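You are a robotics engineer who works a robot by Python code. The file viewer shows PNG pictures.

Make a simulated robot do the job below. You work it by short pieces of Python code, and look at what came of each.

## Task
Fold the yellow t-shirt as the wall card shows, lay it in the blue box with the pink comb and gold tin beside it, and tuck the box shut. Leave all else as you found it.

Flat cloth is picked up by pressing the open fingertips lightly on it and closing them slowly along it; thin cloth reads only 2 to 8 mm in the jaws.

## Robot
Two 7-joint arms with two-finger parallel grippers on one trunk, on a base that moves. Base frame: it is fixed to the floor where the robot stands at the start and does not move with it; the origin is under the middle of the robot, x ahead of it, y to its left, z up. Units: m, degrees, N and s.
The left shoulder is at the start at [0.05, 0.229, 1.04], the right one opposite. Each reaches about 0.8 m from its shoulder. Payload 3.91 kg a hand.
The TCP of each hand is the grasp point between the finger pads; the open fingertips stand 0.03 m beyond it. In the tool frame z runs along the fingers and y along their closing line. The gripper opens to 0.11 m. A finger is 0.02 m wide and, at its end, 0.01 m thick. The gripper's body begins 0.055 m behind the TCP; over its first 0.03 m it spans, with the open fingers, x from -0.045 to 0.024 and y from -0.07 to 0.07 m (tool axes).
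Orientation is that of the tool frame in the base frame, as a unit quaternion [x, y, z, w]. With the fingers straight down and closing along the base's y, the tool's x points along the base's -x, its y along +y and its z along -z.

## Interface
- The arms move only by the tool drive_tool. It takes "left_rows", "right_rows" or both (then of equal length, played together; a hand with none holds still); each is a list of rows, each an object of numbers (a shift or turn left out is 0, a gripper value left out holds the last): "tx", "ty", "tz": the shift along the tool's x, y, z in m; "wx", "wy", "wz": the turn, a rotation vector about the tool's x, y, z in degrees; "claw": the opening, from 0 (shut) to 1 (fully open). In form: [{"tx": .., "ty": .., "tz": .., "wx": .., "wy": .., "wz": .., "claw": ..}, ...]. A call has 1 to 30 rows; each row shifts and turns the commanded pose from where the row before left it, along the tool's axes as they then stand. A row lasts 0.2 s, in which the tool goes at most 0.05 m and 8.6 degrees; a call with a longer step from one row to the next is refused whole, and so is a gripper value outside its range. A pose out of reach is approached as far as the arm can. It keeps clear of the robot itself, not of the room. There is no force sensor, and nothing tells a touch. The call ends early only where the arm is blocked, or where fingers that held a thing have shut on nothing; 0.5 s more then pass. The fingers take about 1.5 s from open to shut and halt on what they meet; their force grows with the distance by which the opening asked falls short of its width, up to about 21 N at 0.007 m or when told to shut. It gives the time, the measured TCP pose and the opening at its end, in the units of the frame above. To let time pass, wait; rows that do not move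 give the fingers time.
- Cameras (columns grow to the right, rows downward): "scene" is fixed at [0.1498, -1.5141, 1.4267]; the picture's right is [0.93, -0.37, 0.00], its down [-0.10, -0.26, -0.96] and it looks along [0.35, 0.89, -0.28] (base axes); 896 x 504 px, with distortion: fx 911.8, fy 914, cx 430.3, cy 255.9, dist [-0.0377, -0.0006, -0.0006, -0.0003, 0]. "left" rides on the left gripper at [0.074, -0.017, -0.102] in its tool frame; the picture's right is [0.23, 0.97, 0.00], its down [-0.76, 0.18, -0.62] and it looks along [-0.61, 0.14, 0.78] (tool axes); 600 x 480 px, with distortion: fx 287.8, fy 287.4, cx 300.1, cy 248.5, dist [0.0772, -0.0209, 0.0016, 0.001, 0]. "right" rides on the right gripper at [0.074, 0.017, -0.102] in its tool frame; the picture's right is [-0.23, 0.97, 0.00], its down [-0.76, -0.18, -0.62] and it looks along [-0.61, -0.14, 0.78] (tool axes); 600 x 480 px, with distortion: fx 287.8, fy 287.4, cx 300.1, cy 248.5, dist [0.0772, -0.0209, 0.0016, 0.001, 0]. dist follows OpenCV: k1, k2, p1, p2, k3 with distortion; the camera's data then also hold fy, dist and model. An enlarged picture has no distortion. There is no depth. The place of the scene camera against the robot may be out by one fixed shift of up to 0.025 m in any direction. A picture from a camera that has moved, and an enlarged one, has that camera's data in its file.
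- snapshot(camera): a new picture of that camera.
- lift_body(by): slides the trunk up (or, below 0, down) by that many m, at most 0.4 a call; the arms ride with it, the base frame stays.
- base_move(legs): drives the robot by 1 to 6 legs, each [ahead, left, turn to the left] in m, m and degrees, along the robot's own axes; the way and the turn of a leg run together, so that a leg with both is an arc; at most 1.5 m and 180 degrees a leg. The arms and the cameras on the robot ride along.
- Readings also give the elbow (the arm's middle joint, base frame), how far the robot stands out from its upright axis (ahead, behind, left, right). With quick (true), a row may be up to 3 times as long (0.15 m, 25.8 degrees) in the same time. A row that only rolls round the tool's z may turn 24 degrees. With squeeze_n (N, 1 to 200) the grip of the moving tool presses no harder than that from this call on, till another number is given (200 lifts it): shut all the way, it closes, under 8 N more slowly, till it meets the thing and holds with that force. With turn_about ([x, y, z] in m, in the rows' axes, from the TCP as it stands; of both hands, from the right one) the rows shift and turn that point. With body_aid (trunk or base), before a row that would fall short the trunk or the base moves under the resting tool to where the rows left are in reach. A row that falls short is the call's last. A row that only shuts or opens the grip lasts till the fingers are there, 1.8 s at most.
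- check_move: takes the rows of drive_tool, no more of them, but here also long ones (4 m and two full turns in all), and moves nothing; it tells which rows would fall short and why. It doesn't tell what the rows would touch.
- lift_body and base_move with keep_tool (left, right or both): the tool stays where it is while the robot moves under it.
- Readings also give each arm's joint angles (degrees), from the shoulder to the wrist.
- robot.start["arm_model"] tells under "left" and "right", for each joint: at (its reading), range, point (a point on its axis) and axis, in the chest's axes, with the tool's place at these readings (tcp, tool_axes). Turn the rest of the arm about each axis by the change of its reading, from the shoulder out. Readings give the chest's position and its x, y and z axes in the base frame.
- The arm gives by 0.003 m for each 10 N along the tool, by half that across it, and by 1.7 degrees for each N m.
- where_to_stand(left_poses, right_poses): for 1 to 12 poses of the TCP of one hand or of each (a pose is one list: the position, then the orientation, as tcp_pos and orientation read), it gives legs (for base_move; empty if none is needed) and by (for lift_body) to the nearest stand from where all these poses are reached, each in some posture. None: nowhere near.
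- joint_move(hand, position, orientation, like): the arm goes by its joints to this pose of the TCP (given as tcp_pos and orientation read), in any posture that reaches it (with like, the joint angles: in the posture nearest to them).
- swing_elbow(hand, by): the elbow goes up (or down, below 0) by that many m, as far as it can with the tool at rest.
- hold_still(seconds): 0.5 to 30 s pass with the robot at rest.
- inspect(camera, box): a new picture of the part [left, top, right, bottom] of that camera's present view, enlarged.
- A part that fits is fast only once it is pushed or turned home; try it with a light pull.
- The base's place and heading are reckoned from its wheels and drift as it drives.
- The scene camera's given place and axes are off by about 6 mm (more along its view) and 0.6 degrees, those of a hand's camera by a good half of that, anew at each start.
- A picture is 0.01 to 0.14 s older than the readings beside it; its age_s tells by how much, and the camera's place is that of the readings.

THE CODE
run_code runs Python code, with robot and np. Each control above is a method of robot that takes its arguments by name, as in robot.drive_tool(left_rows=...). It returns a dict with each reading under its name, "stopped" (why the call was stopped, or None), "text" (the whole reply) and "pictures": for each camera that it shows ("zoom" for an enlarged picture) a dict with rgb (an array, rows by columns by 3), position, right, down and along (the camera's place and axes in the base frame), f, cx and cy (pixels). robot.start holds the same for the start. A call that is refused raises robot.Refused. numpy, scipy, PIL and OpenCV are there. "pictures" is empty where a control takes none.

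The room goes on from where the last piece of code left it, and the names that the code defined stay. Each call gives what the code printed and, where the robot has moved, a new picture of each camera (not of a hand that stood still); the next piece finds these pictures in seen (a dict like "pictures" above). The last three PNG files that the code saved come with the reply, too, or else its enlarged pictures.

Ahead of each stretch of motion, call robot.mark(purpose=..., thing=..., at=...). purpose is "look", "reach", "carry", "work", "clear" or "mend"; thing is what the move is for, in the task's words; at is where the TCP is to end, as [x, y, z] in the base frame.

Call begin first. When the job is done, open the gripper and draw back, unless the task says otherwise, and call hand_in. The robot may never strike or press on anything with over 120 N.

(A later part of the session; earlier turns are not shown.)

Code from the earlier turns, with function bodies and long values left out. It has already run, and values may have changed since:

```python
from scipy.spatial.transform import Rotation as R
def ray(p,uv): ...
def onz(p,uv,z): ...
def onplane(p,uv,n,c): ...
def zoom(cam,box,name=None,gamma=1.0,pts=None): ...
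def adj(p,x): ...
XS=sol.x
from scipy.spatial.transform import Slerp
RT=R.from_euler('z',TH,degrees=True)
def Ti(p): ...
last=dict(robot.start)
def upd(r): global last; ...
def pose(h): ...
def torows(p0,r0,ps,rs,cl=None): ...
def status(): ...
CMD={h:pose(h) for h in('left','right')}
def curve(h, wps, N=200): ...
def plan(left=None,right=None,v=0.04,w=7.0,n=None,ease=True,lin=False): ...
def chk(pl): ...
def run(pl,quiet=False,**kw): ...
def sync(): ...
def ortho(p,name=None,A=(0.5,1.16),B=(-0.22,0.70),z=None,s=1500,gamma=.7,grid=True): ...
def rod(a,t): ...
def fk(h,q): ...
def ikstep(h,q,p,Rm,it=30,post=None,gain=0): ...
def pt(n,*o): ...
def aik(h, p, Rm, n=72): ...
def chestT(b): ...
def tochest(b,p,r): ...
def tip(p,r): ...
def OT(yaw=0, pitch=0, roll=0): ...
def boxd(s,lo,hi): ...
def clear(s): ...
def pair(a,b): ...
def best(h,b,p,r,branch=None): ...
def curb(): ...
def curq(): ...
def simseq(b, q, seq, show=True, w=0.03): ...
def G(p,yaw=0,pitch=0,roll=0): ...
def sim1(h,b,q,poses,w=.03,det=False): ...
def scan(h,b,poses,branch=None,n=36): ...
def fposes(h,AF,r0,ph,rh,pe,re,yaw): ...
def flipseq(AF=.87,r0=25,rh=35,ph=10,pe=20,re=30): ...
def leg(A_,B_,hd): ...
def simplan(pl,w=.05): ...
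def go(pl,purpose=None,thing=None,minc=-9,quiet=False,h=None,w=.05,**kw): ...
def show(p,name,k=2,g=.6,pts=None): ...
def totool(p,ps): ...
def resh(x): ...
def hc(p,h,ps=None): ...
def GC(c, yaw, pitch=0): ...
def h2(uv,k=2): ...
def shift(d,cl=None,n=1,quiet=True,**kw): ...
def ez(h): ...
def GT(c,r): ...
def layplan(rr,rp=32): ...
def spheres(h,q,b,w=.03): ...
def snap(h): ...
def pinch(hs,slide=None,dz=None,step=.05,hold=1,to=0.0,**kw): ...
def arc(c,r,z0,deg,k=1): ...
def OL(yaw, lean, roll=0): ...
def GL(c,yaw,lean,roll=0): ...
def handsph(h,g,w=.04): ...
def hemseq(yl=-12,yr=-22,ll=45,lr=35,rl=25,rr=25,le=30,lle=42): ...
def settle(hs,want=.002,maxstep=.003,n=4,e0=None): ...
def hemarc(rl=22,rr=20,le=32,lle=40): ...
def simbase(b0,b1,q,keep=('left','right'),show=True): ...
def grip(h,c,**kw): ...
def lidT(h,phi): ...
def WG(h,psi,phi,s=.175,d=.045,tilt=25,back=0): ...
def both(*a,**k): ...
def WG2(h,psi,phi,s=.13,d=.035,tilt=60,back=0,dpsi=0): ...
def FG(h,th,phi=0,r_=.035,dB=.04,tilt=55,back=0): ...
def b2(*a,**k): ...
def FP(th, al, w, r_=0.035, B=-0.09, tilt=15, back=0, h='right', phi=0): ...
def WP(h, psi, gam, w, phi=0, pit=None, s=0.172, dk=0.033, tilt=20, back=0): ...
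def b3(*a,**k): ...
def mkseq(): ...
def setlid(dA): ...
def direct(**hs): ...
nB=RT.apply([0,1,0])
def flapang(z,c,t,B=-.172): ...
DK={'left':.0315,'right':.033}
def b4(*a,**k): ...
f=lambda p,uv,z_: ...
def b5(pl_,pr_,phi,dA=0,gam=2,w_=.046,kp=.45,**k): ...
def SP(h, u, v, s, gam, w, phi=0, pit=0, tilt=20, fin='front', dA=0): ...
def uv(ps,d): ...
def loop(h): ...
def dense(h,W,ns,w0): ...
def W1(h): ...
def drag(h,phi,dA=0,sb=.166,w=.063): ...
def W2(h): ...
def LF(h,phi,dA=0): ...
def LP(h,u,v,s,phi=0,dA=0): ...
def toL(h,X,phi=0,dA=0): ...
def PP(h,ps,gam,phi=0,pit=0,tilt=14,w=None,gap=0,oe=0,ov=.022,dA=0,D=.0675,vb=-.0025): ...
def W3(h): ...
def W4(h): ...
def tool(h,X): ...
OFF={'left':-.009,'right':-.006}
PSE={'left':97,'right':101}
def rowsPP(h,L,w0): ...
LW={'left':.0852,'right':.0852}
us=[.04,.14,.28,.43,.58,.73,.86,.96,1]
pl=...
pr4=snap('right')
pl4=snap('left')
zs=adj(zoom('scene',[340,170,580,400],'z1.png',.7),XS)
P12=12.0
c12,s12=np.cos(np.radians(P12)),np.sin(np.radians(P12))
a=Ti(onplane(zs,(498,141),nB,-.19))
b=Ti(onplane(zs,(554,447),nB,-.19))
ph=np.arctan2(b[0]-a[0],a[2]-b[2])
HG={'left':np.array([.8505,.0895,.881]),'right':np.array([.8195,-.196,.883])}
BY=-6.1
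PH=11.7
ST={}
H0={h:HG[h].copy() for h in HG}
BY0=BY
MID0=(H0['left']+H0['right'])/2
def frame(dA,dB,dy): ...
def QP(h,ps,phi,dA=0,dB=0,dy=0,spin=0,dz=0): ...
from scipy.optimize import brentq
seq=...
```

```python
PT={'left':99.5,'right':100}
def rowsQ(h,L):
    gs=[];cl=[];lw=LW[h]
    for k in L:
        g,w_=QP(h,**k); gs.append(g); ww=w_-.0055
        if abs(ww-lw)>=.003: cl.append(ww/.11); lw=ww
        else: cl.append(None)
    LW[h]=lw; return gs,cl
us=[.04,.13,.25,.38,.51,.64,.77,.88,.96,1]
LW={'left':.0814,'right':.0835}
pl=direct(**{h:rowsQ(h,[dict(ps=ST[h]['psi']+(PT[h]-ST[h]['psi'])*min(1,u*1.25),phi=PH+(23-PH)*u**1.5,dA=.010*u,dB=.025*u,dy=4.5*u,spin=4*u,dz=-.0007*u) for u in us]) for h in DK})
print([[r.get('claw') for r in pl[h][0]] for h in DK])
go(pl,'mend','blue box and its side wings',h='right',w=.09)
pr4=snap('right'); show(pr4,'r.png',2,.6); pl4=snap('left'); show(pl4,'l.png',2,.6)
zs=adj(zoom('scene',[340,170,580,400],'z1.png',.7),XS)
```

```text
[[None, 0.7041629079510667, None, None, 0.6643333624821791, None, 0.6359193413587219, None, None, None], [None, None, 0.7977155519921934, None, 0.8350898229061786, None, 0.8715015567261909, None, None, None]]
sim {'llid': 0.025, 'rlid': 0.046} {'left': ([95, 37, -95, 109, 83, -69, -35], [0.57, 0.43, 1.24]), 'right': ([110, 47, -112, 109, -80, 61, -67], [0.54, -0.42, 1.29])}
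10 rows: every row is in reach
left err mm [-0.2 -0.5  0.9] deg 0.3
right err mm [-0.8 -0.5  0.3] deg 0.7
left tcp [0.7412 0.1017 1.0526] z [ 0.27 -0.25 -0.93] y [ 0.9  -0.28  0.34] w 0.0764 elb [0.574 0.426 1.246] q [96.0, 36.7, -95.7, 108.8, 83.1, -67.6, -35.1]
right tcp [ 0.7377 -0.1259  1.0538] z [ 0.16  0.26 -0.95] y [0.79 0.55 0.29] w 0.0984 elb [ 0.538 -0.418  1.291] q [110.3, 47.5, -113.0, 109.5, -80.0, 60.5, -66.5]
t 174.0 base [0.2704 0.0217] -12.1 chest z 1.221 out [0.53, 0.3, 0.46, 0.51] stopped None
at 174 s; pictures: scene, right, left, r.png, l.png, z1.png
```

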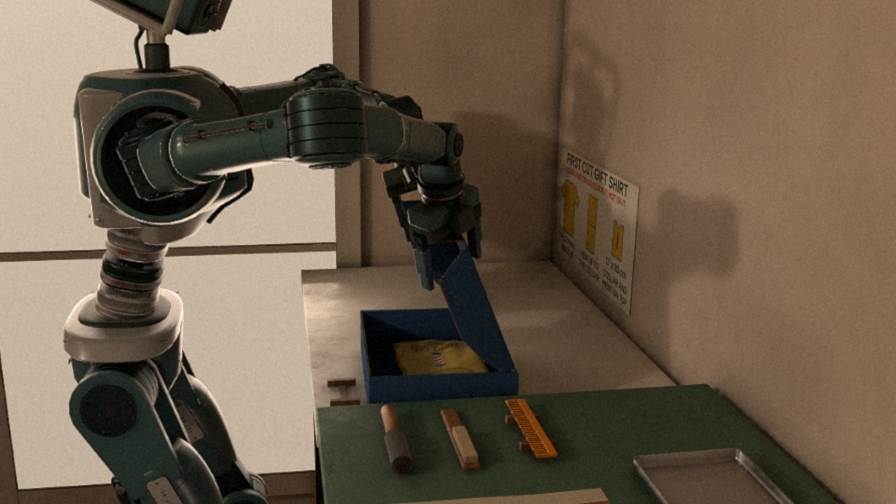

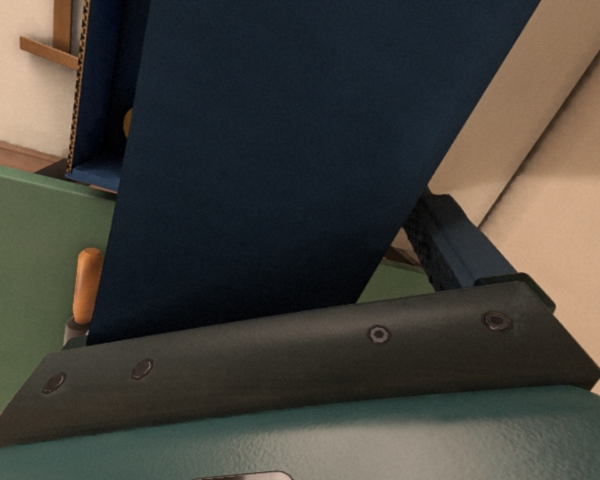

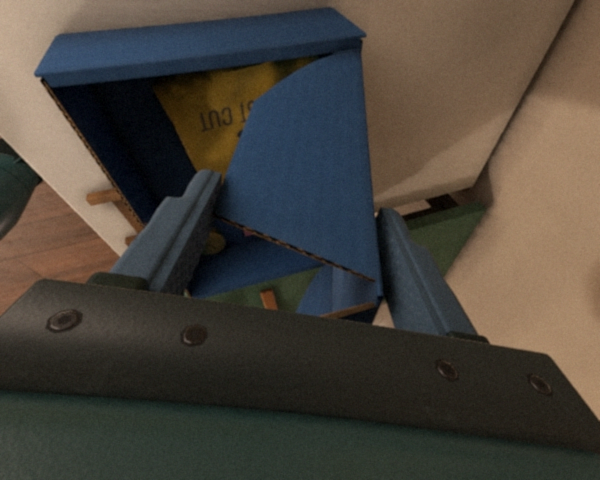

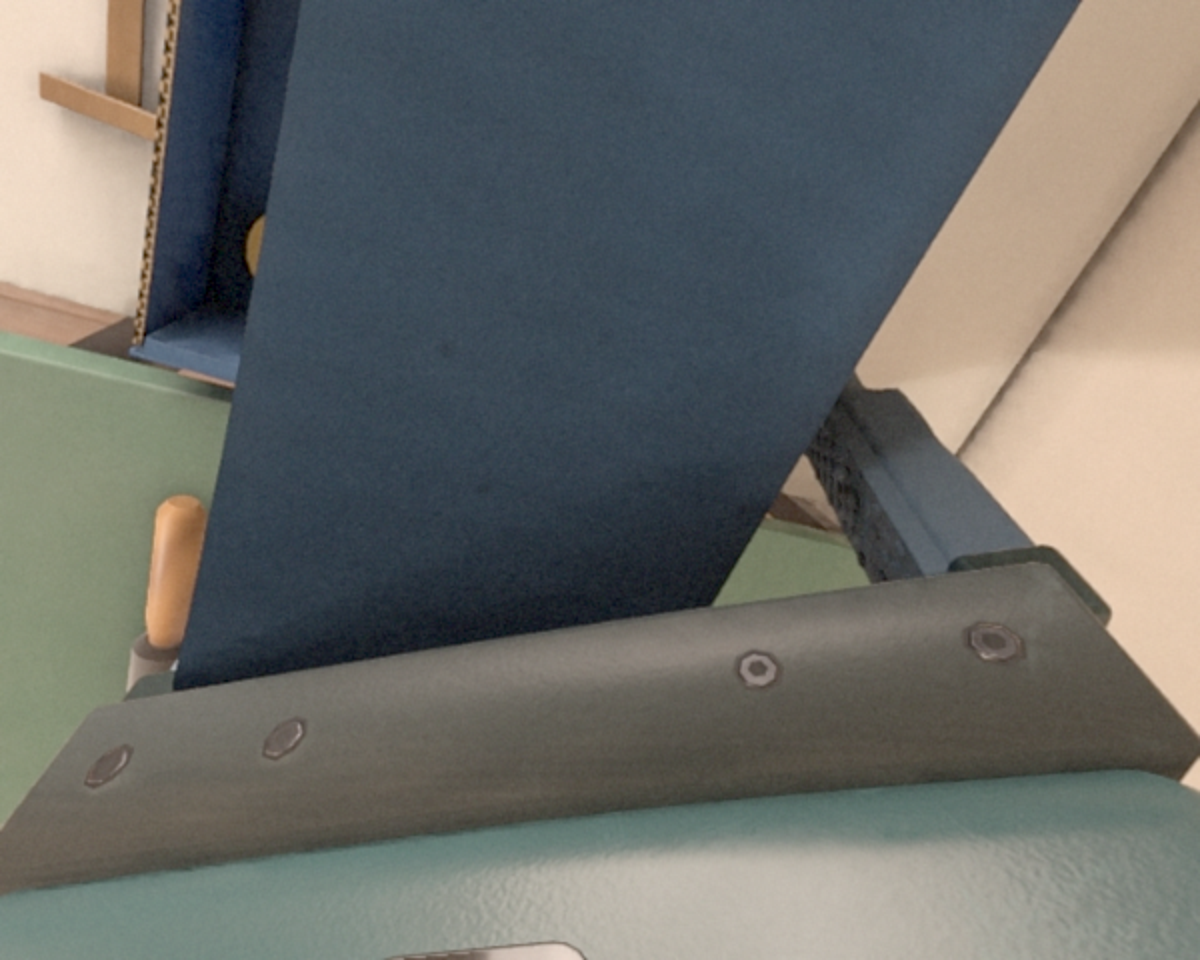

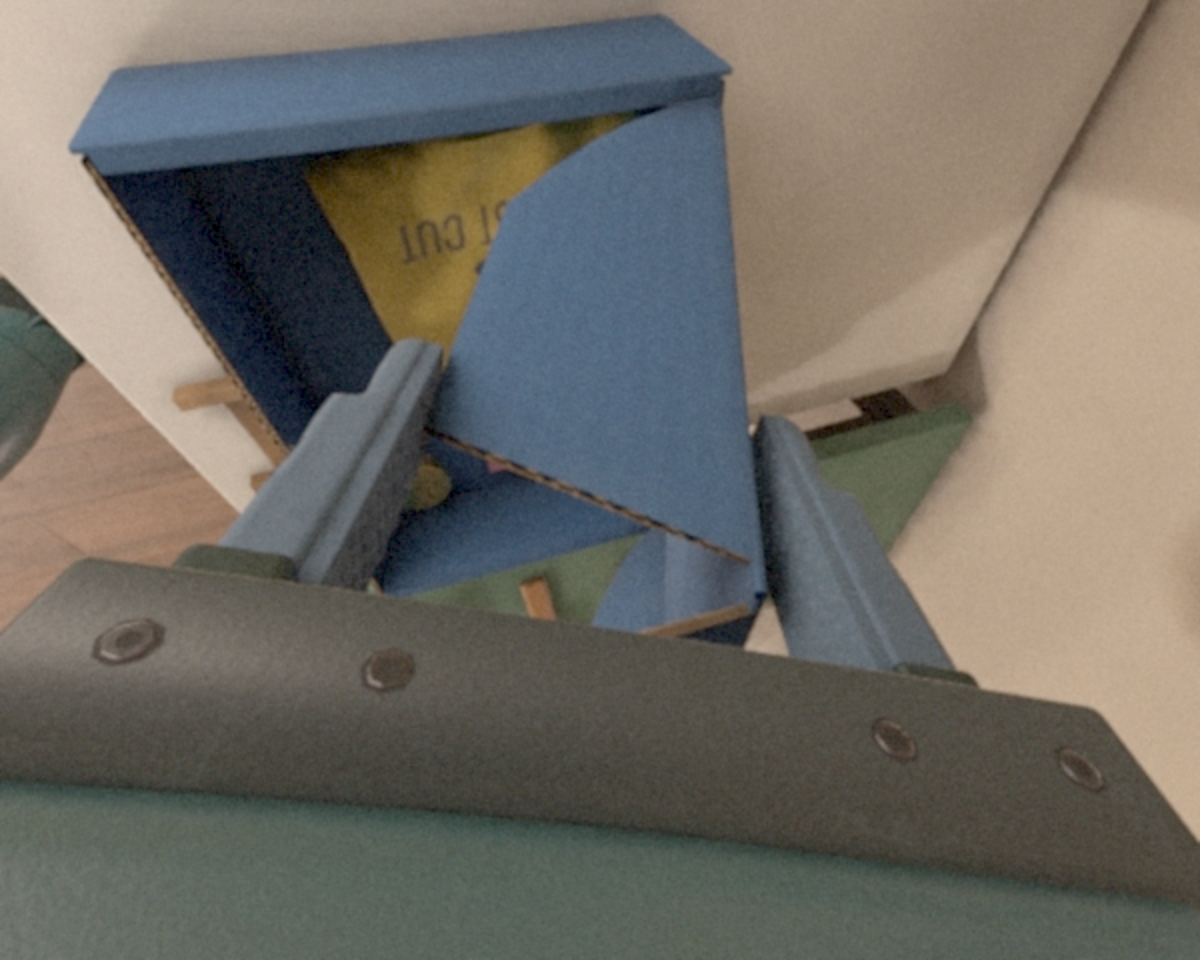

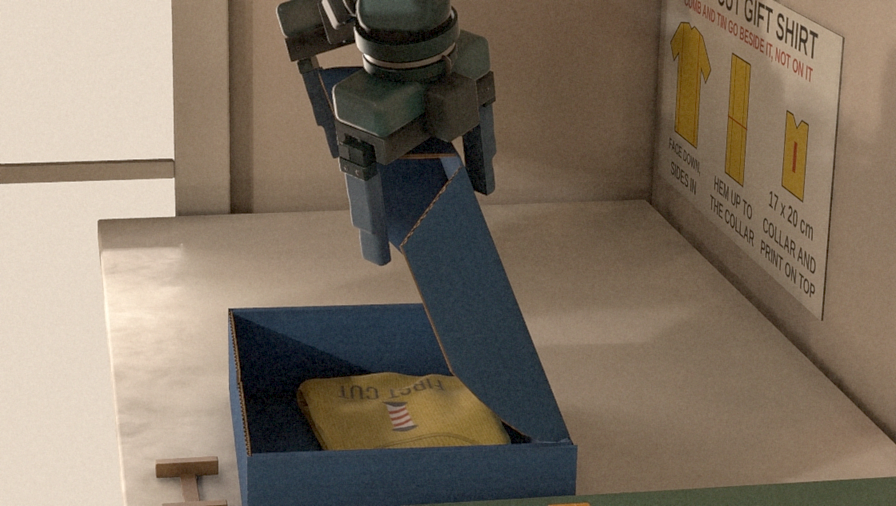

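```python
print('L back outer',f(pl4,(732,70),.879),'front outer',f(pl4,(70,150),.879),'inner front',f(pl4,(103,176),.879),'inner back',f(pl4,(720,97),.879))
a=Ti(onplane(zs,(459,156),nB,-.185)); b=Ti(onplane(zs,(570,442),nB,-.185)); ph=np.arctan2(b[0]-a[0],a[2]-b[2]); print(a.round(4),b.round(4),'phi',np.degrees(ph))
c_,s_=np.cos(ph),np.sin(ph)
print('L corner',f(pl4,(426,430),.881+.194*c_-.067*s_),'low',f(pl4,(508,203),.881+.093*c_-.067*s_),'crease top',f(pl4,(750,562),.881+.216*c_))
print('R front outer',f(pr4,(129,355),.883),'side',f(pr4,(232,380),.883),'front wall',f(pr4,(172,5),.883))
for nm,uv_ in [('FL',(229,309)),('FR',(247,454)),('BR',(577,446))]: print(nm,Ti(onz(zs,uv_,.881)).round(4))
print('R wing corner',[Ti(onplane(zs,(401,245),nB,B_)).round(4) for B_ in(-.21,-.22,-.23)])
print(frame(.01,.025,4.5))
z=zoom('scene',[420,290,540,400],'z2.png',.55)
```

```text
L back outer [0.8502 0.1098 0.879 ] front outer [0.6185 0.1178 0.879 ] inner front [0.6222 0.1093 0.879 ] inner back [0.8463 0.1015 0.879 ]
[ 0.751  -0.185   1.0869] [ 0.8338 -0.185   0.8765] phi 21.49953800866051
L corner [0.7104 0.1132 1.0369] low [0.7464 0.1089 0.943 ] crease top [0.7625 0.1041 1.082 ]
R front outer [ 0.6006 -0.1846  0.883 ] side [ 0.6357 -0.1842  0.883 ] front wall [ 0.6076 -0.0612  0.883 ]
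FL [0.6221 0.1137 0.881 ]
FR [ 0.6076 -0.1825  0.881 ]
BR [ 0.8341 -0.2026  0.881 ]
R wing corner [array([ 0.708 , -0.21  ,  1.0347]), array([ 0.7062, -0.22  ,  1.038 ]), array([ 0.7045, -0.23  ,  1.0412])]
({'left': array([0.8493, 0.1153, 0.881 ]), 'right': array([ 0.8407, -0.1718,  0.883 ])}, -1.5999999999999996)
at 174 s; pictures: z2.png
```

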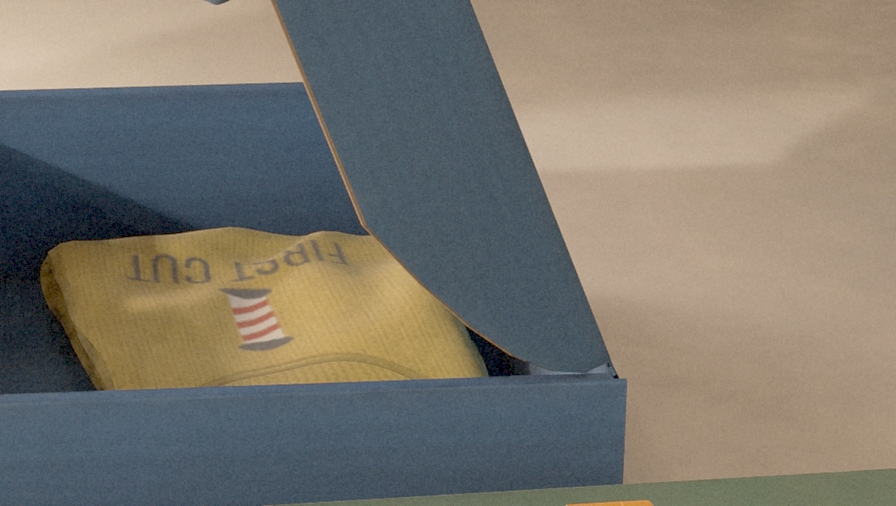

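```python
HG={'left':np.array([.847,.1010,.881]),'right':np.array([.835,-.1855,.883])}; BY=-2.2; PH=21.6
def corners(h,g,w_,ph=None):
    ph=PH if ph is None else ph; rt=RT.inv()*g[1]
    return dict(front=[toL(h,g[0]+rt.apply([x,-w_/2,.015]),ph).round(3).tolist() for x in(-.01,.01)],back=[toL(h,g[0]+rt.apply([x,w_/2,.028]),ph).round(3).tolist() for x in(-.01,.01)],
                root=[toL(h,g[0]+rt.apply([x,-w_/2,-.04]),ph).round(3).tolist() for x in(-.01,.01)])
for h in DK: print(h,corners(h,(Ti(pose(h)[0]),pose(h)[1]),last[h+'_gripper_width']))
for B_ in(-.21,-.22,-.23): print(toL('right',Ti(onplane(zs,(401,245),nB,B_)),PH).round(4))
g,w_=PP('right',56,-44,PH,19,gap=.009,w=.11,tilt=16); print(g[0],corners('right',g,w_)); print(PP('right',56,-44,PH,19,tilt=16)[1])
```

```text
left {'front': [[-0.007, 0.076, 0.187], [0.012, 0.071, 0.182]], 'back': [[-0.029, 0.003, 0.173], [-0.01, -0.002, 0.168]], 'root': [[0.006, 0.071, 0.241], [0.025, 0.067, 0.236]]}
right {'front': [[-0.024, 0.068, 0.179], [-0.039, 0.078, 0.186]], 'back': [[-0.084, -0.01, 0.165], [-0.099, 0.001, 0.172]], 'root': [[-0.009, 0.056, 0.231], [-0.025, 0.067, 0.237]]}
[0.0294 0.0612 0.1874]
[0.0394 0.0613 0.191 ]
[0.0495 0.0614 0.1945]
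[ 0.7416 -0.1893  1.0613] {'front': [[0.05, 0.058, 0.185], [0.036, 0.071, 0.191]], 'back': [[-0.029, -0.018, 0.169], [-0.043, -0.005, 0.175]], 'root': [[0.06, 0.045, 0.237], [0.047, 0.058, 0.243]]}
0.09765250700809812
at 174 s; pictures: none, as the robot has not moved
```

```python
h='right'; p0=Ti(CMD[h][0])
g0=(p0+np.array([.0,-.002,.002]),CMD[h][1])
g1,_=PP(h,85,-36,PH,19,gap=.010,w=.11,tilt=17); g2,_=PP(h,61,-40,PH,19,gap=.009,w=.11,tilt=17)
for g in(g0,g1,g2): print(corners(h,g,.11))
gs,cl=dense(h,[(g0,.11),(g1,.11),(g2,.11)],[2,2,3],.0984); cl=[1.0]+[None]*6
pl=direct(right=(gs,cl))
go(pl,'mend','right wing of the blue box',w=.11)
pr4=snap('right'); show(pr4,'r.png',2,.6); pl4=snap('left'); show(pl4,'l.png',2,.6)
zs=adj(zoom('scene',[340,170,580,400],'z1.png',.7),XS)
```

```text
{'front': [[-0.019, 0.071, 0.181], [-0.034, 0.082, 0.187]], 'back': [[-0.086, -0.016, 0.166], [-0.101, -0.005, 0.172]], 'root': [[-0.004, 0.059, 0.232], [-0.02, 0.07, 0.239]]}
{'front': [[0.018, 0.071, 0.185], [0.002, 0.082, 0.191]], 'back': [[-0.05, -0.015, 0.168], [-0.065, -0.004, 0.175]], 'root': [[0.031, 0.06, 0.237], [0.015, 0.07, 0.243]]}
{'front': [[0.044, 0.062, 0.184], [0.03, 0.074, 0.191]], 'back': [[-0.029, -0.02, 0.168], [-0.044, -0.008, 0.175]], 'root': [[0.057, 0.049, 0.237], [0.042, 0.061, 0.243]]}
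sim {} {'right': ([112, 55, -114, 108, -78, 66, -80], [0.51, -0.44, 1.29])}
7 rows: every row is in reach
right err mm [-0.7 -1.2 -0.6] deg 0.3
left tcp [0.7412 0.1018 1.0525] z [ 0.27 -0.25 -0.93] y [ 0.9  -0.27  0.34] w 0.0764 elb [0.574 0.427 1.246] q [96.0, 36.7, -95.6, 108.8, 83.1, -67.6, -35.1]
right tcp [ 0.7401 -0.188   1.0602] z [ 0.14  0.22 -0.96] y [0.75 0.62 0.25] w 0.11 elb [ 0.508 -0.446  1.287] q [112.7, 55.0, -114.4, 107.9, -77.4, 65.7, -80.5]
t 175.9 base [0.2704 0.0217] -12.1 chest z 1.2204 out [0.53, 0.3, 0.46, 0.54] stopped None
at 176 s; pictures: scene, right, r.png, l.png, z1.png
```

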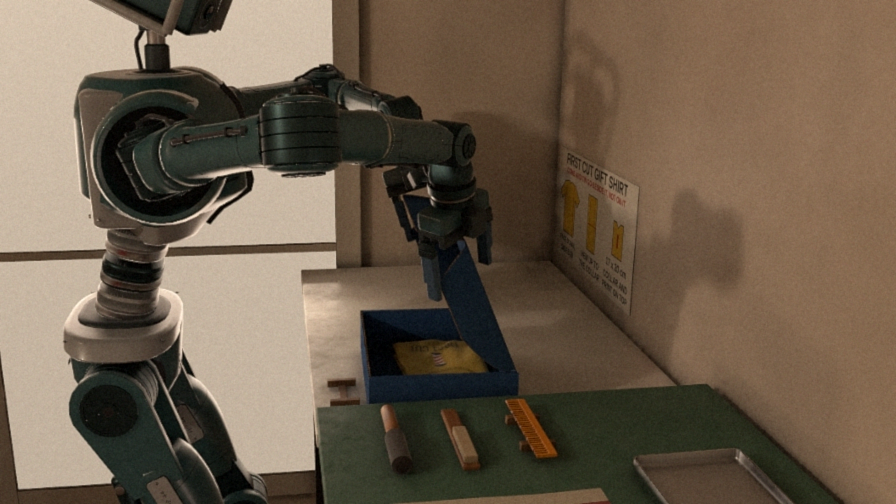

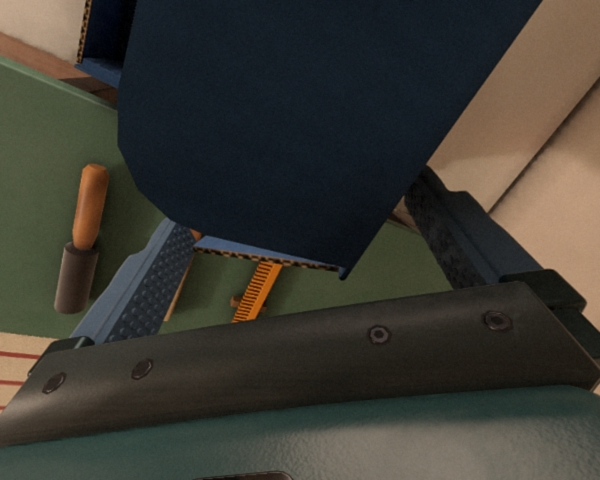

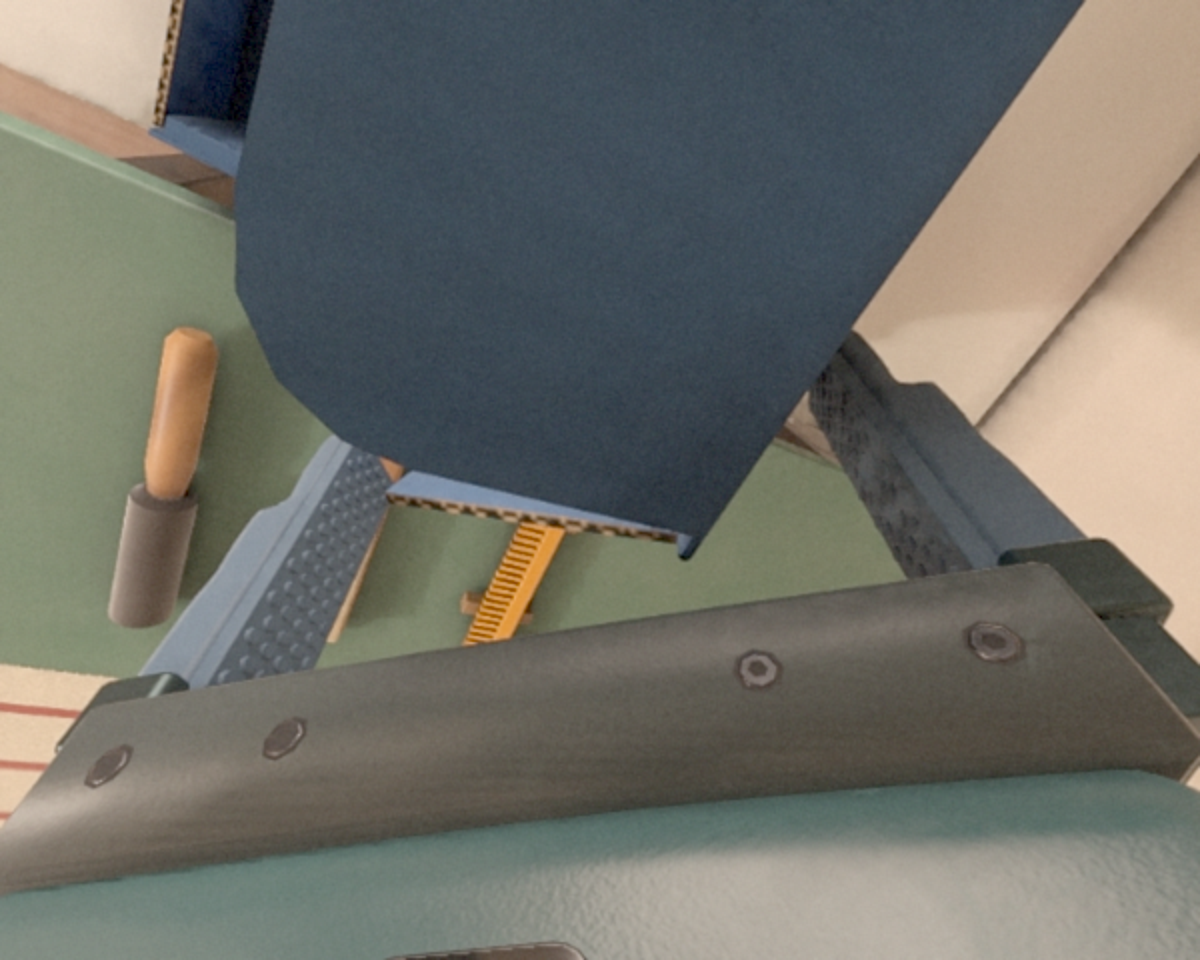

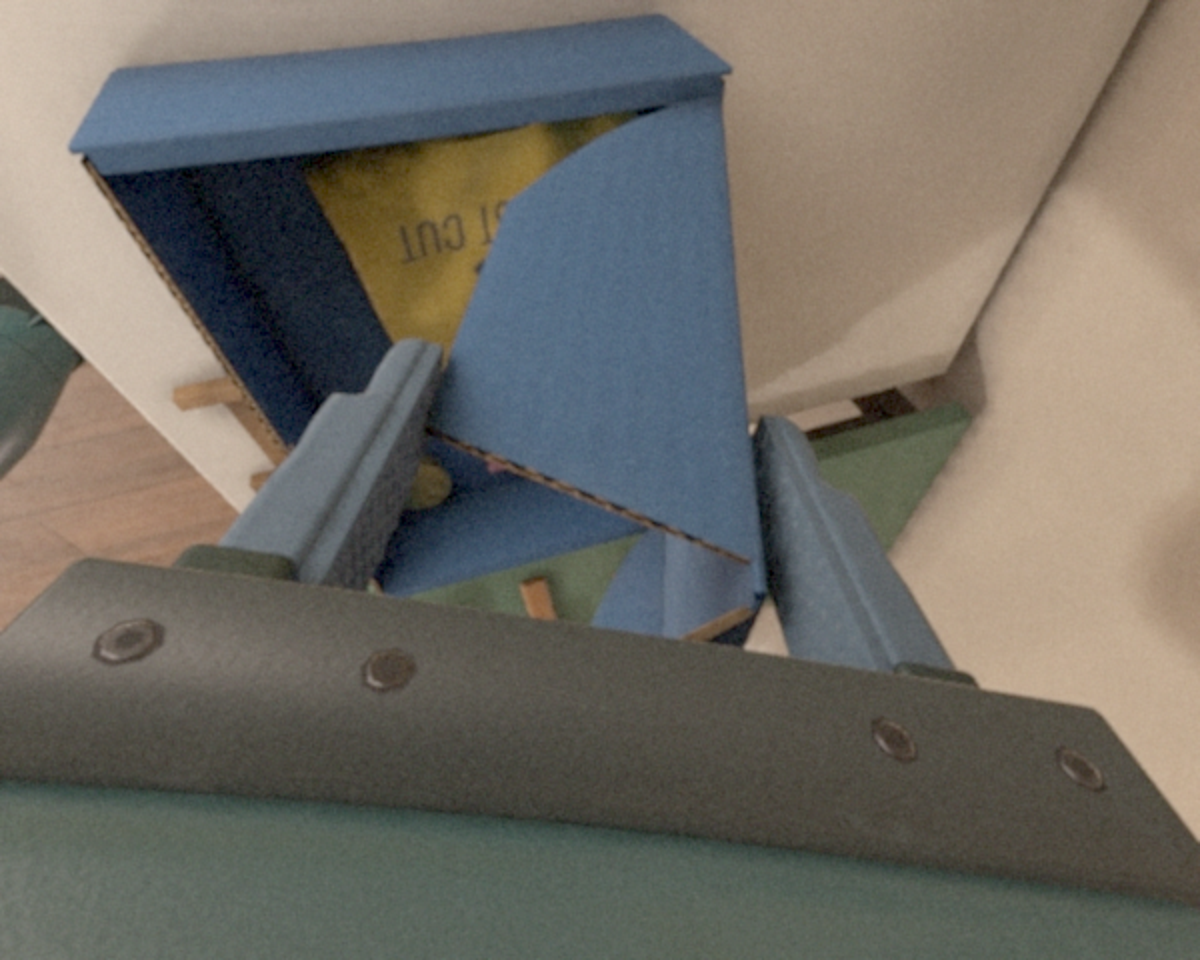

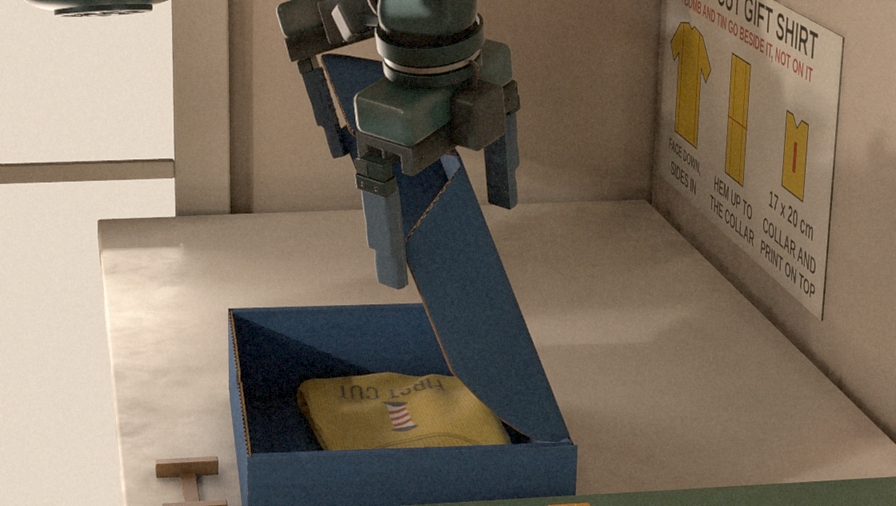

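```python
h='right'; c_,s_=np.cos(np.radians(PH)),np.sin(np.radians(PH))
X=f(pr4,(388,495),HG[h][2]+.194*c_-.058*s_); t_=tool(h,X); L_=toL(h,X,PH); print('corner',X,'tool',t_.round(4),'lid',L_.round(4))
K_=f(pr4,(686,558),HG[h][2]+.221*c_); print('lid corner',toL(h,K_,PH).round(4))
ps0=np.degrees(np.arctan2(L_[1],L_[0])); print(ps0)
g,w_=PP(h,ps0,-40,PH,19,tilt=17,oe=-.001); print(g[0],w_,corners(h,g,w_))
if abs(t_[0])<.007:
    pl=direct(right=([g]*4,[(w_+.004)/.11,(w_-.007)/.11,None,None])); LW[h]=w_-.007
    go(pl,'mend','right wing of the blue box',w=.09,squeeze_n=6)
    z2=zoom('right',[130,200,270,330],'z2.png',.6)
```

```text
corner [ 0.7044 -0.213   1.042 ] tool [ 0.0029 -0.0467  0.0069] lid [0.0325 0.0618 0.1955]
lid corner [0.0006 0.0003 0.2211]
62.275437179928346
[ 0.742  -0.1853  1.0609] 0.09505645163823315 {'front': [[0.038, 0.055, 0.184], [0.023, 0.067, 0.19]], 'back': [[-0.026, -0.015, 0.168], [-0.041, -0.003, 0.175]], 'root': [[0.05, 0.042, 0.236], [0.036, 0.054, 0.242]]}
sim {} {'right': ([113, 54, -114, 107, -77, 66, -80], [0.51, -0.44, 1.29])}
4 rows: every row is in reach
right err mm [-0.9 -0.7 -1.1] deg 0.4
left tcp [0.7415 0.102  1.0526] z [ 0.27 -0.25 -0.93] y [ 0.9  -0.27  0.34] w 0.0764 elb [0.574 0.427 1.246] q [96.1, 36.7, -95.6, 108.8, 83.1, -67.6, -35.0]
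right tcp [ 0.7411 -0.186   1.0598] z [ 0.15  0.22 -0.96] y [0.75 0.61 0.25] w 0.0932 elb [ 0.509 -0.444  1.287] q [112.5, 54.7, -114.3, 107.9, -77.6, 65.5, -79.9]
t 177.9 base [0.2704 0.0218] -12.1 chest z 1.2204 out [0.53, 0.3, 0.46, 0.54] stopped None
at 178 s; pictures: scene, right, z2.png
```

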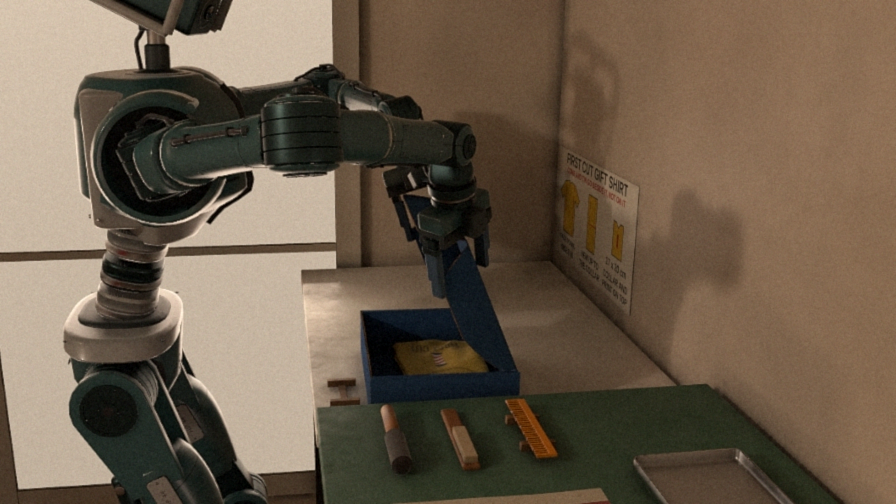

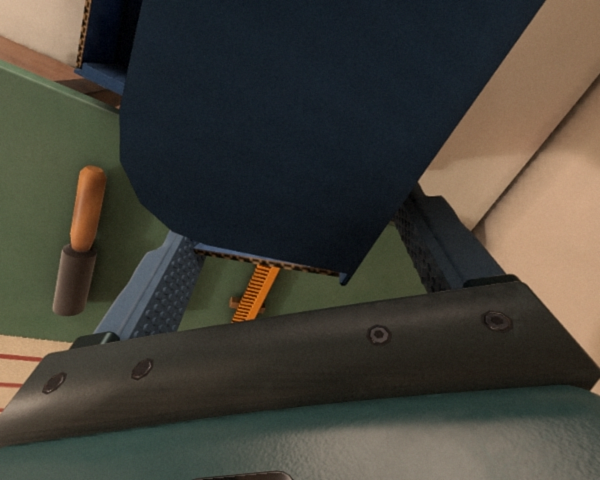

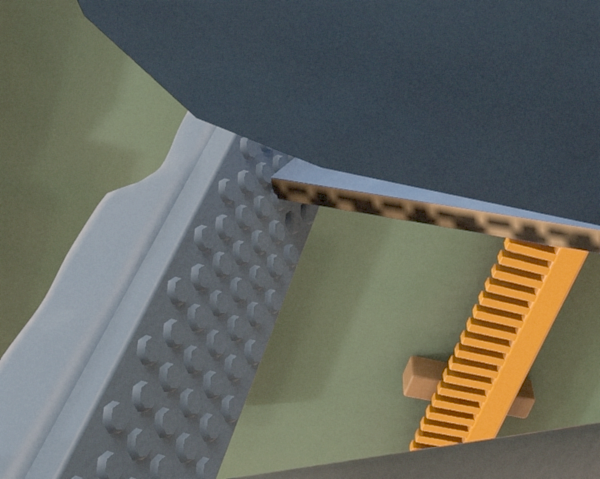

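```python
def capture(xs):
    global H0,BY0,MID0
    for h in DK:
        sg=1 if h=='left' else -1; p,r=pose(h); w_=last[h+'_gripper_width']; Rl,o=LF(h,PH); rt=RT.inv()*r
        C=Ti(p)+rt.apply([xs[h],-w_/2,.008]); Kb=Ti(p)+rt.apply([-sg*.009,w_/2,.028])
        ST[h]=dict(p=Rl.inv().apply(Ti(CMD[h][0])-o),r=Rl.inv()*RT.inv()*CMD[h][1],C=Rl.inv().apply(C-o),K=Rl.inv().apply(Kb-o),w=w_)
        c=toL(h,C,PH); ST[h]['psi']=np.degrees(np.arctan2(c[1],c[0])); print(h,'C',c.round(4),'psi',ST[h]['psi'].round(1),'K',toL(h,Kb,PH).round(4))
    H0={h:HG[h].copy() for h in HG}; BY0=BY; MID0=(H0['left']+H0['right'])/2
capture({'left':-.004,'right':0.})
PT={'left':ST['left']['psi']+12.5,'right':97.5}
us=[.04,.14,.28,.43,.58,.73,.86,.96,1]
LW['left']=.0700
fr={'left':lambda u:max(0,(u-.4)/.6),'right':lambda u:u}
pl=direct(**{h:rowsQ(h,[dict(ps=ST[h]['psi']+(PT[h]-ST[h]['psi'])*fr[h](u),phi=PH) for u in us]) for h in DK})
print([[r.get('claw') for r in pl[h][0]] for h in DK])
for h in DK: print(h,corners(h,*QP(h,PT[h],PH)))
go(pl,'work','side wings of the blue box',h='right',w=.08)
pr4=snap('right'); show(pr4,'r.png',2,.6); pl4=snap('left'); show(pl4,'l.png',2,.6)
zs=adj(zoom('scene',[340,170,580,400],'z1.png',.7),XS)
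```

```text
left C [0.0004 0.0735 0.1925] psi 89.7 K [-0.0273  0.0021  0.1727]
right C [0.0321 0.0597 0.1927] psi 61.7 K [-0.0387 -0.002   0.1739]
[[None, None, None, None, None, None, 0.6039048929927274, None, None], [None, None, 0.7562441289302883, None, 0.7063907440417, None, 0.6549117006486408, None, 0.6275777797996871]]
left {'front': [[-0.023, 0.073, 0.186], [-0.003, 0.072, 0.182]], 'back': [[-0.028, 0.003, 0.172], [-0.009, 0.002, 0.168]], 'root': [[-0.012, 0.071, 0.24], [0.008, 0.07, 0.236]]}
right {'front': [[-0.001, 0.064, 0.185], [-0.02, 0.069, 0.189]], 'back': [[-0.021, -0.007, 0.17], [-0.04, -0.003, 0.175]], 'root': [[0.01, 0.06, 0.239], [-0.009, 0.065, 0.243]]}
sim {} {'left': ([97, 35, -96, 111, 78, -69, -18], [0.58, 0.42, 1.25]), 'right': ([115, 54, -117, 117, -91, 60, -41], [0.51, -0.44, 1.29])}
9 rows: every row is in reach
left err mm [-0.1  0.5  0.5] deg 0.5
right err mm [ 0.1 -0.4 -0.1] deg 0.4
left tcp [0.7394 0.0943 1.0522] z [ 0.33 -0.21 -0.92] y [ 0.93 -0.08  0.35] w 0.0716 elb [0.579 0.418 1.248] q [96.2, 34.8, -96.1, 110.9, 77.4, -69.1, -18.6]
right tcp [ 0.7348 -0.1659  1.0588] z [ 0.31  0.19 -0.93] y [0.92 0.2  0.34] w 0.072 elb [ 0.508 -0.444  1.295] q [114.9, 54.3, -117.1, 116.8, -90.8, 59.5, -40.6]
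t 180.2 base [0.2704 0.0217] -12.1 chest z 1.2209 out [0.52, 0.3, 0.45, 0.54] stopped None
at 180 s; pictures: scene, right, left, r.png, l.png, z1.png
```

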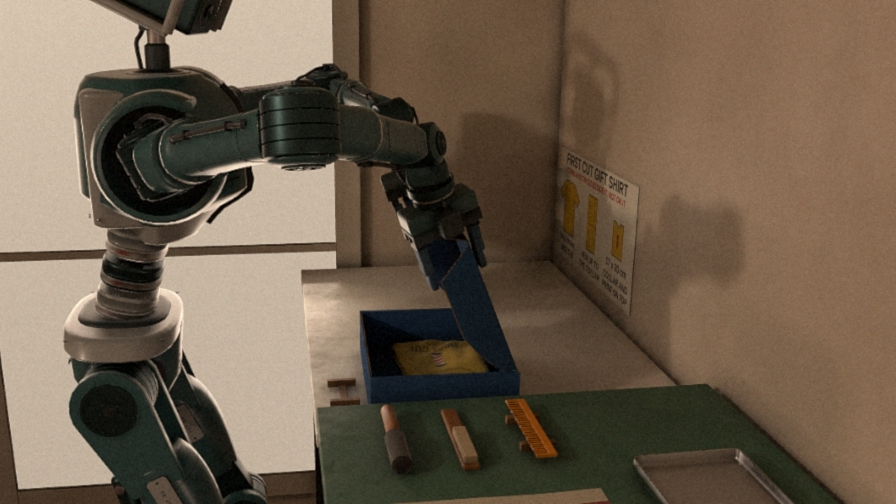

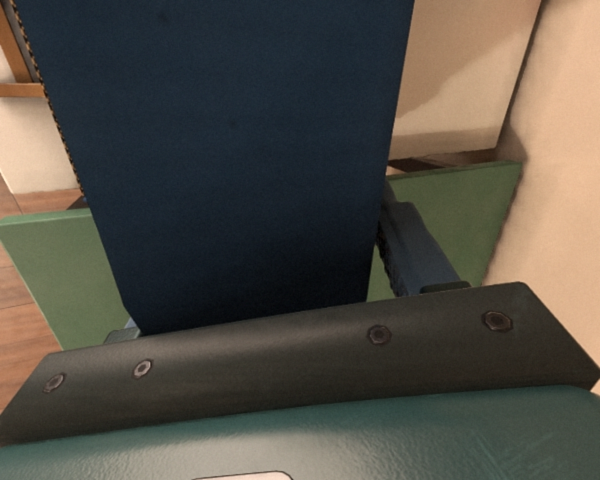

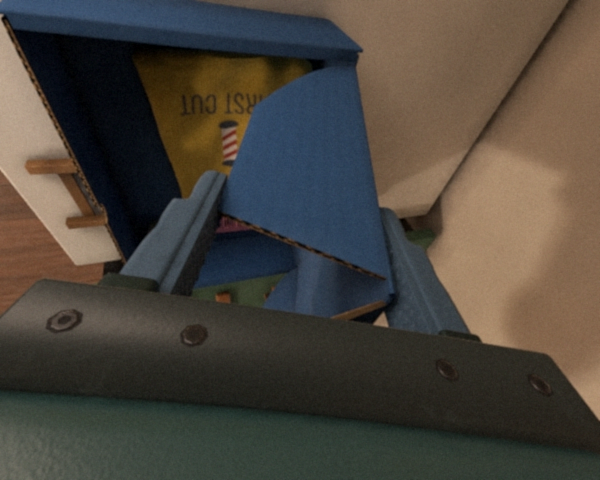

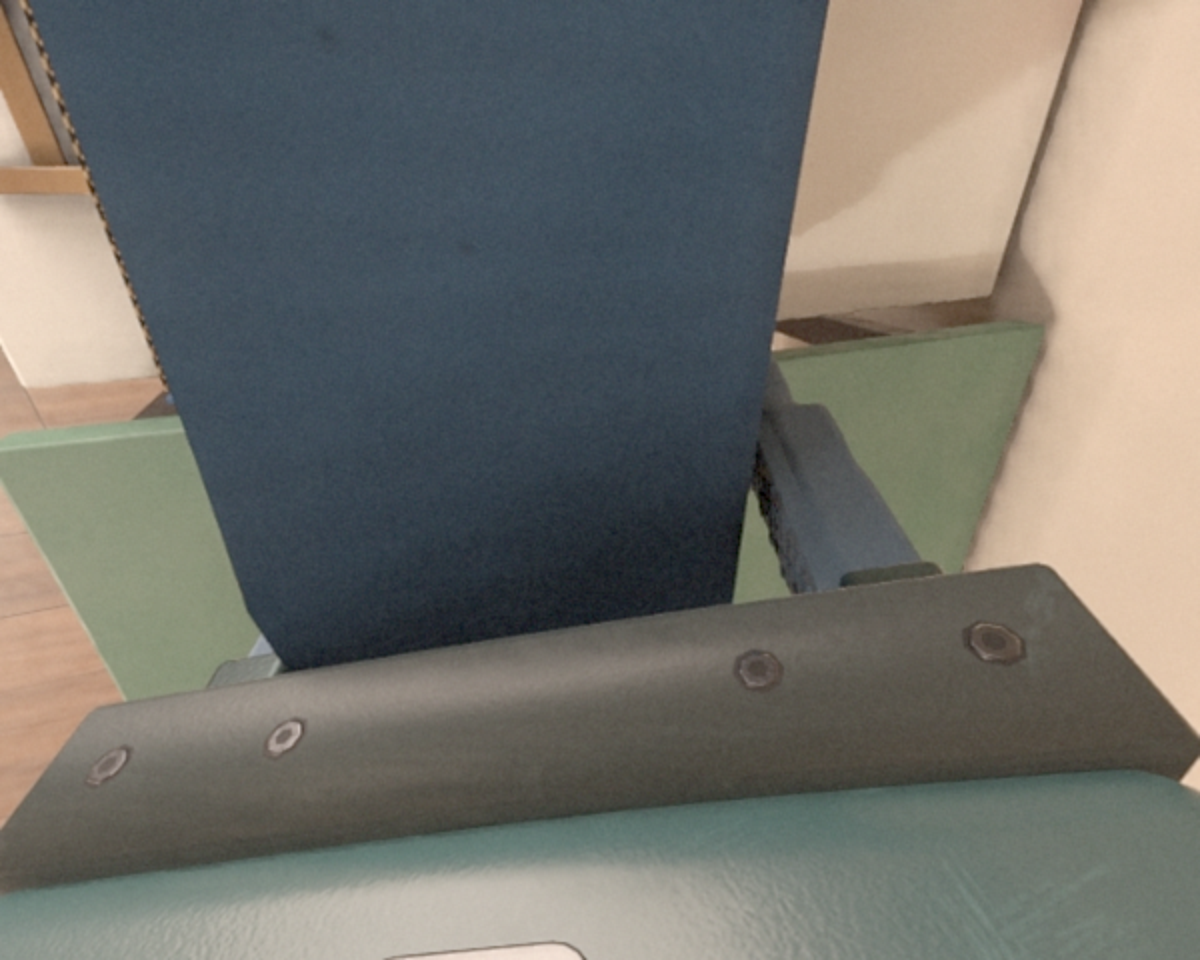

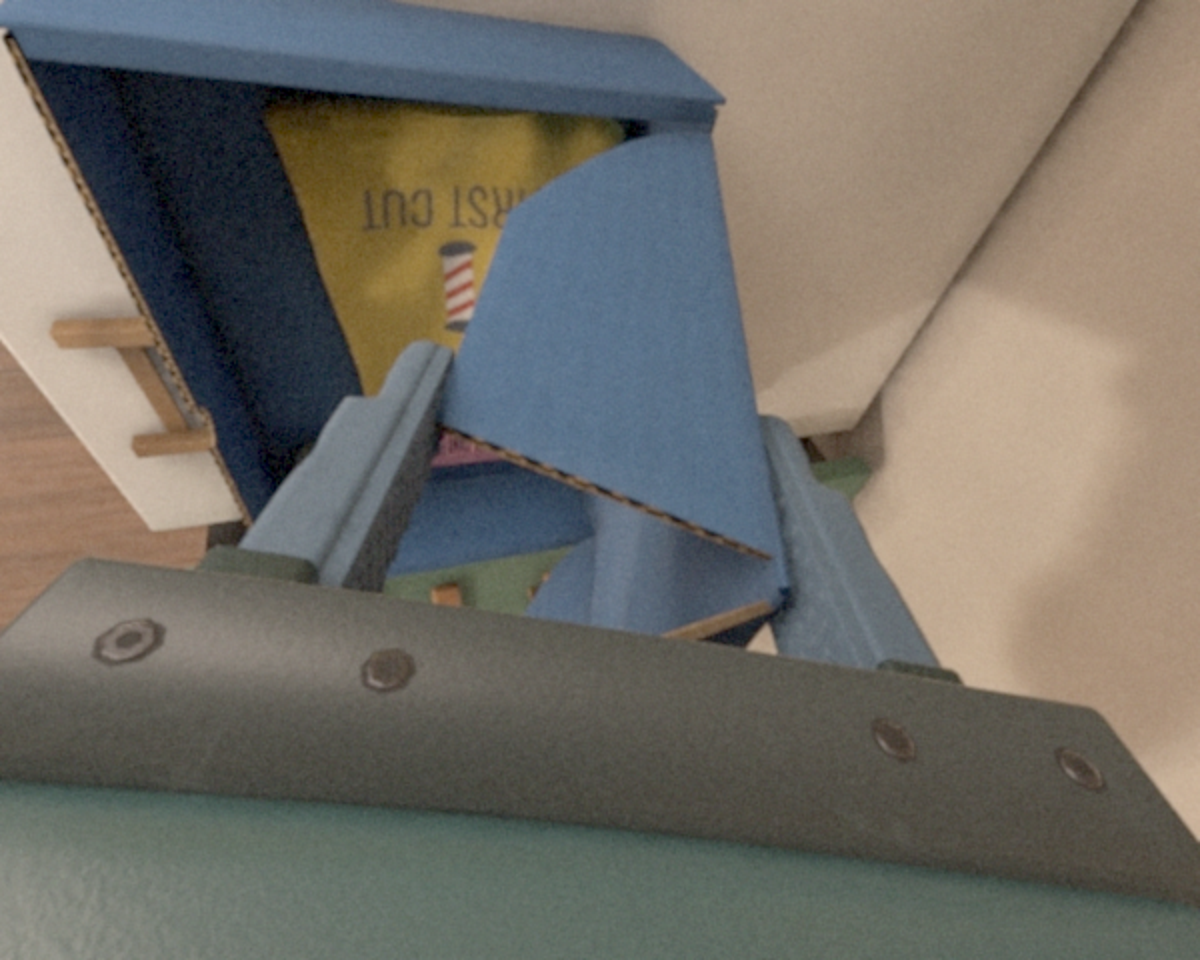

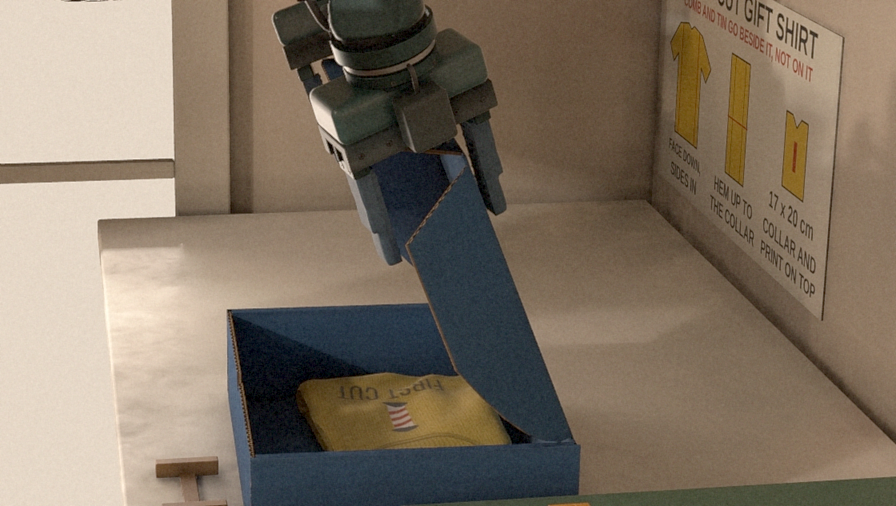

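```python
h='right'
for nm,uv_ in [('tip corner',(248,612)),('tip',(180,420)),('tip2',(35,0)),('chamfer',(287,667))]:
    o,d=ray(pr4,np.array(uv_)/2-.25); ts=np.linspace(.03,.2,1701); Ls=np.array([toL(h,Ti(o+d*t),PH) for t in ts]); rr=np.hypot(Ls[:,1],Ls[:,2]-.221)
    for Lf in (.066,.072):
        i=np.where((rr[:-1]-Lf)*(rr[1:]-Lf)<0)[0]
        print(nm,Lf,[(Ls[j].round(3).tolist(),round(np.degrees(np.arctan2(Ls[j,1],Ls[j,2]-.221))),tool(h,Ti(o+d*ts[j])).round(3).tolist()) for j in i])
print(flapang(zs,(461,152),(408,150),B=-.18))
print(corners(h,(Ti(pose(h)[0]),pose(h)[1]),.072)); print(corners('left',(Ti(pose('left')[0]),pose('left')[1]),.0716))
z=zoom('scene',[410,215,500,300],'z2.png',.5)
z=zoom('right',[70,260,190,360],'z3.png',.45)
```

```text
tip corner 0.066 []
tip corner 0.072 []
tip 0.066 []
tip 0.072 []
tip2 0.066 []
tip2 0.072 []
chamfer 0.066 []
chamfer 0.072 [([-0.027, 0.053, 0.27], 47, [0.031, -0.021, -0.064]), ([-0.018, 0.06, 0.261], 56, [0.022, -0.03, -0.057])]
(array([ 0.7533, -0.18  ,  1.0882]), array([ 0.7174, -0.18  ,  1.0909]), np.float64(85.7))
{'front': [[-0.001, 0.063, 0.184], [-0.02, 0.067, 0.189]], 'back': [[-0.02, -0.006, 0.171], [-0.039, -0.002, 0.175]], 'root': [[0.01, 0.059, 0.238], [-0.009, 0.064, 0.242]]}
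{'front': [[-0.022, 0.073, 0.187], [-0.002, 0.072, 0.183]], 'back': [[-0.028, 0.002, 0.173], [-0.008, 0.001, 0.169]], 'root': [[-0.011, 0.072, 0.24], [0.009, 0.071, 0.236]]}
at 180 s; pictures: z2.png, z3.png
```

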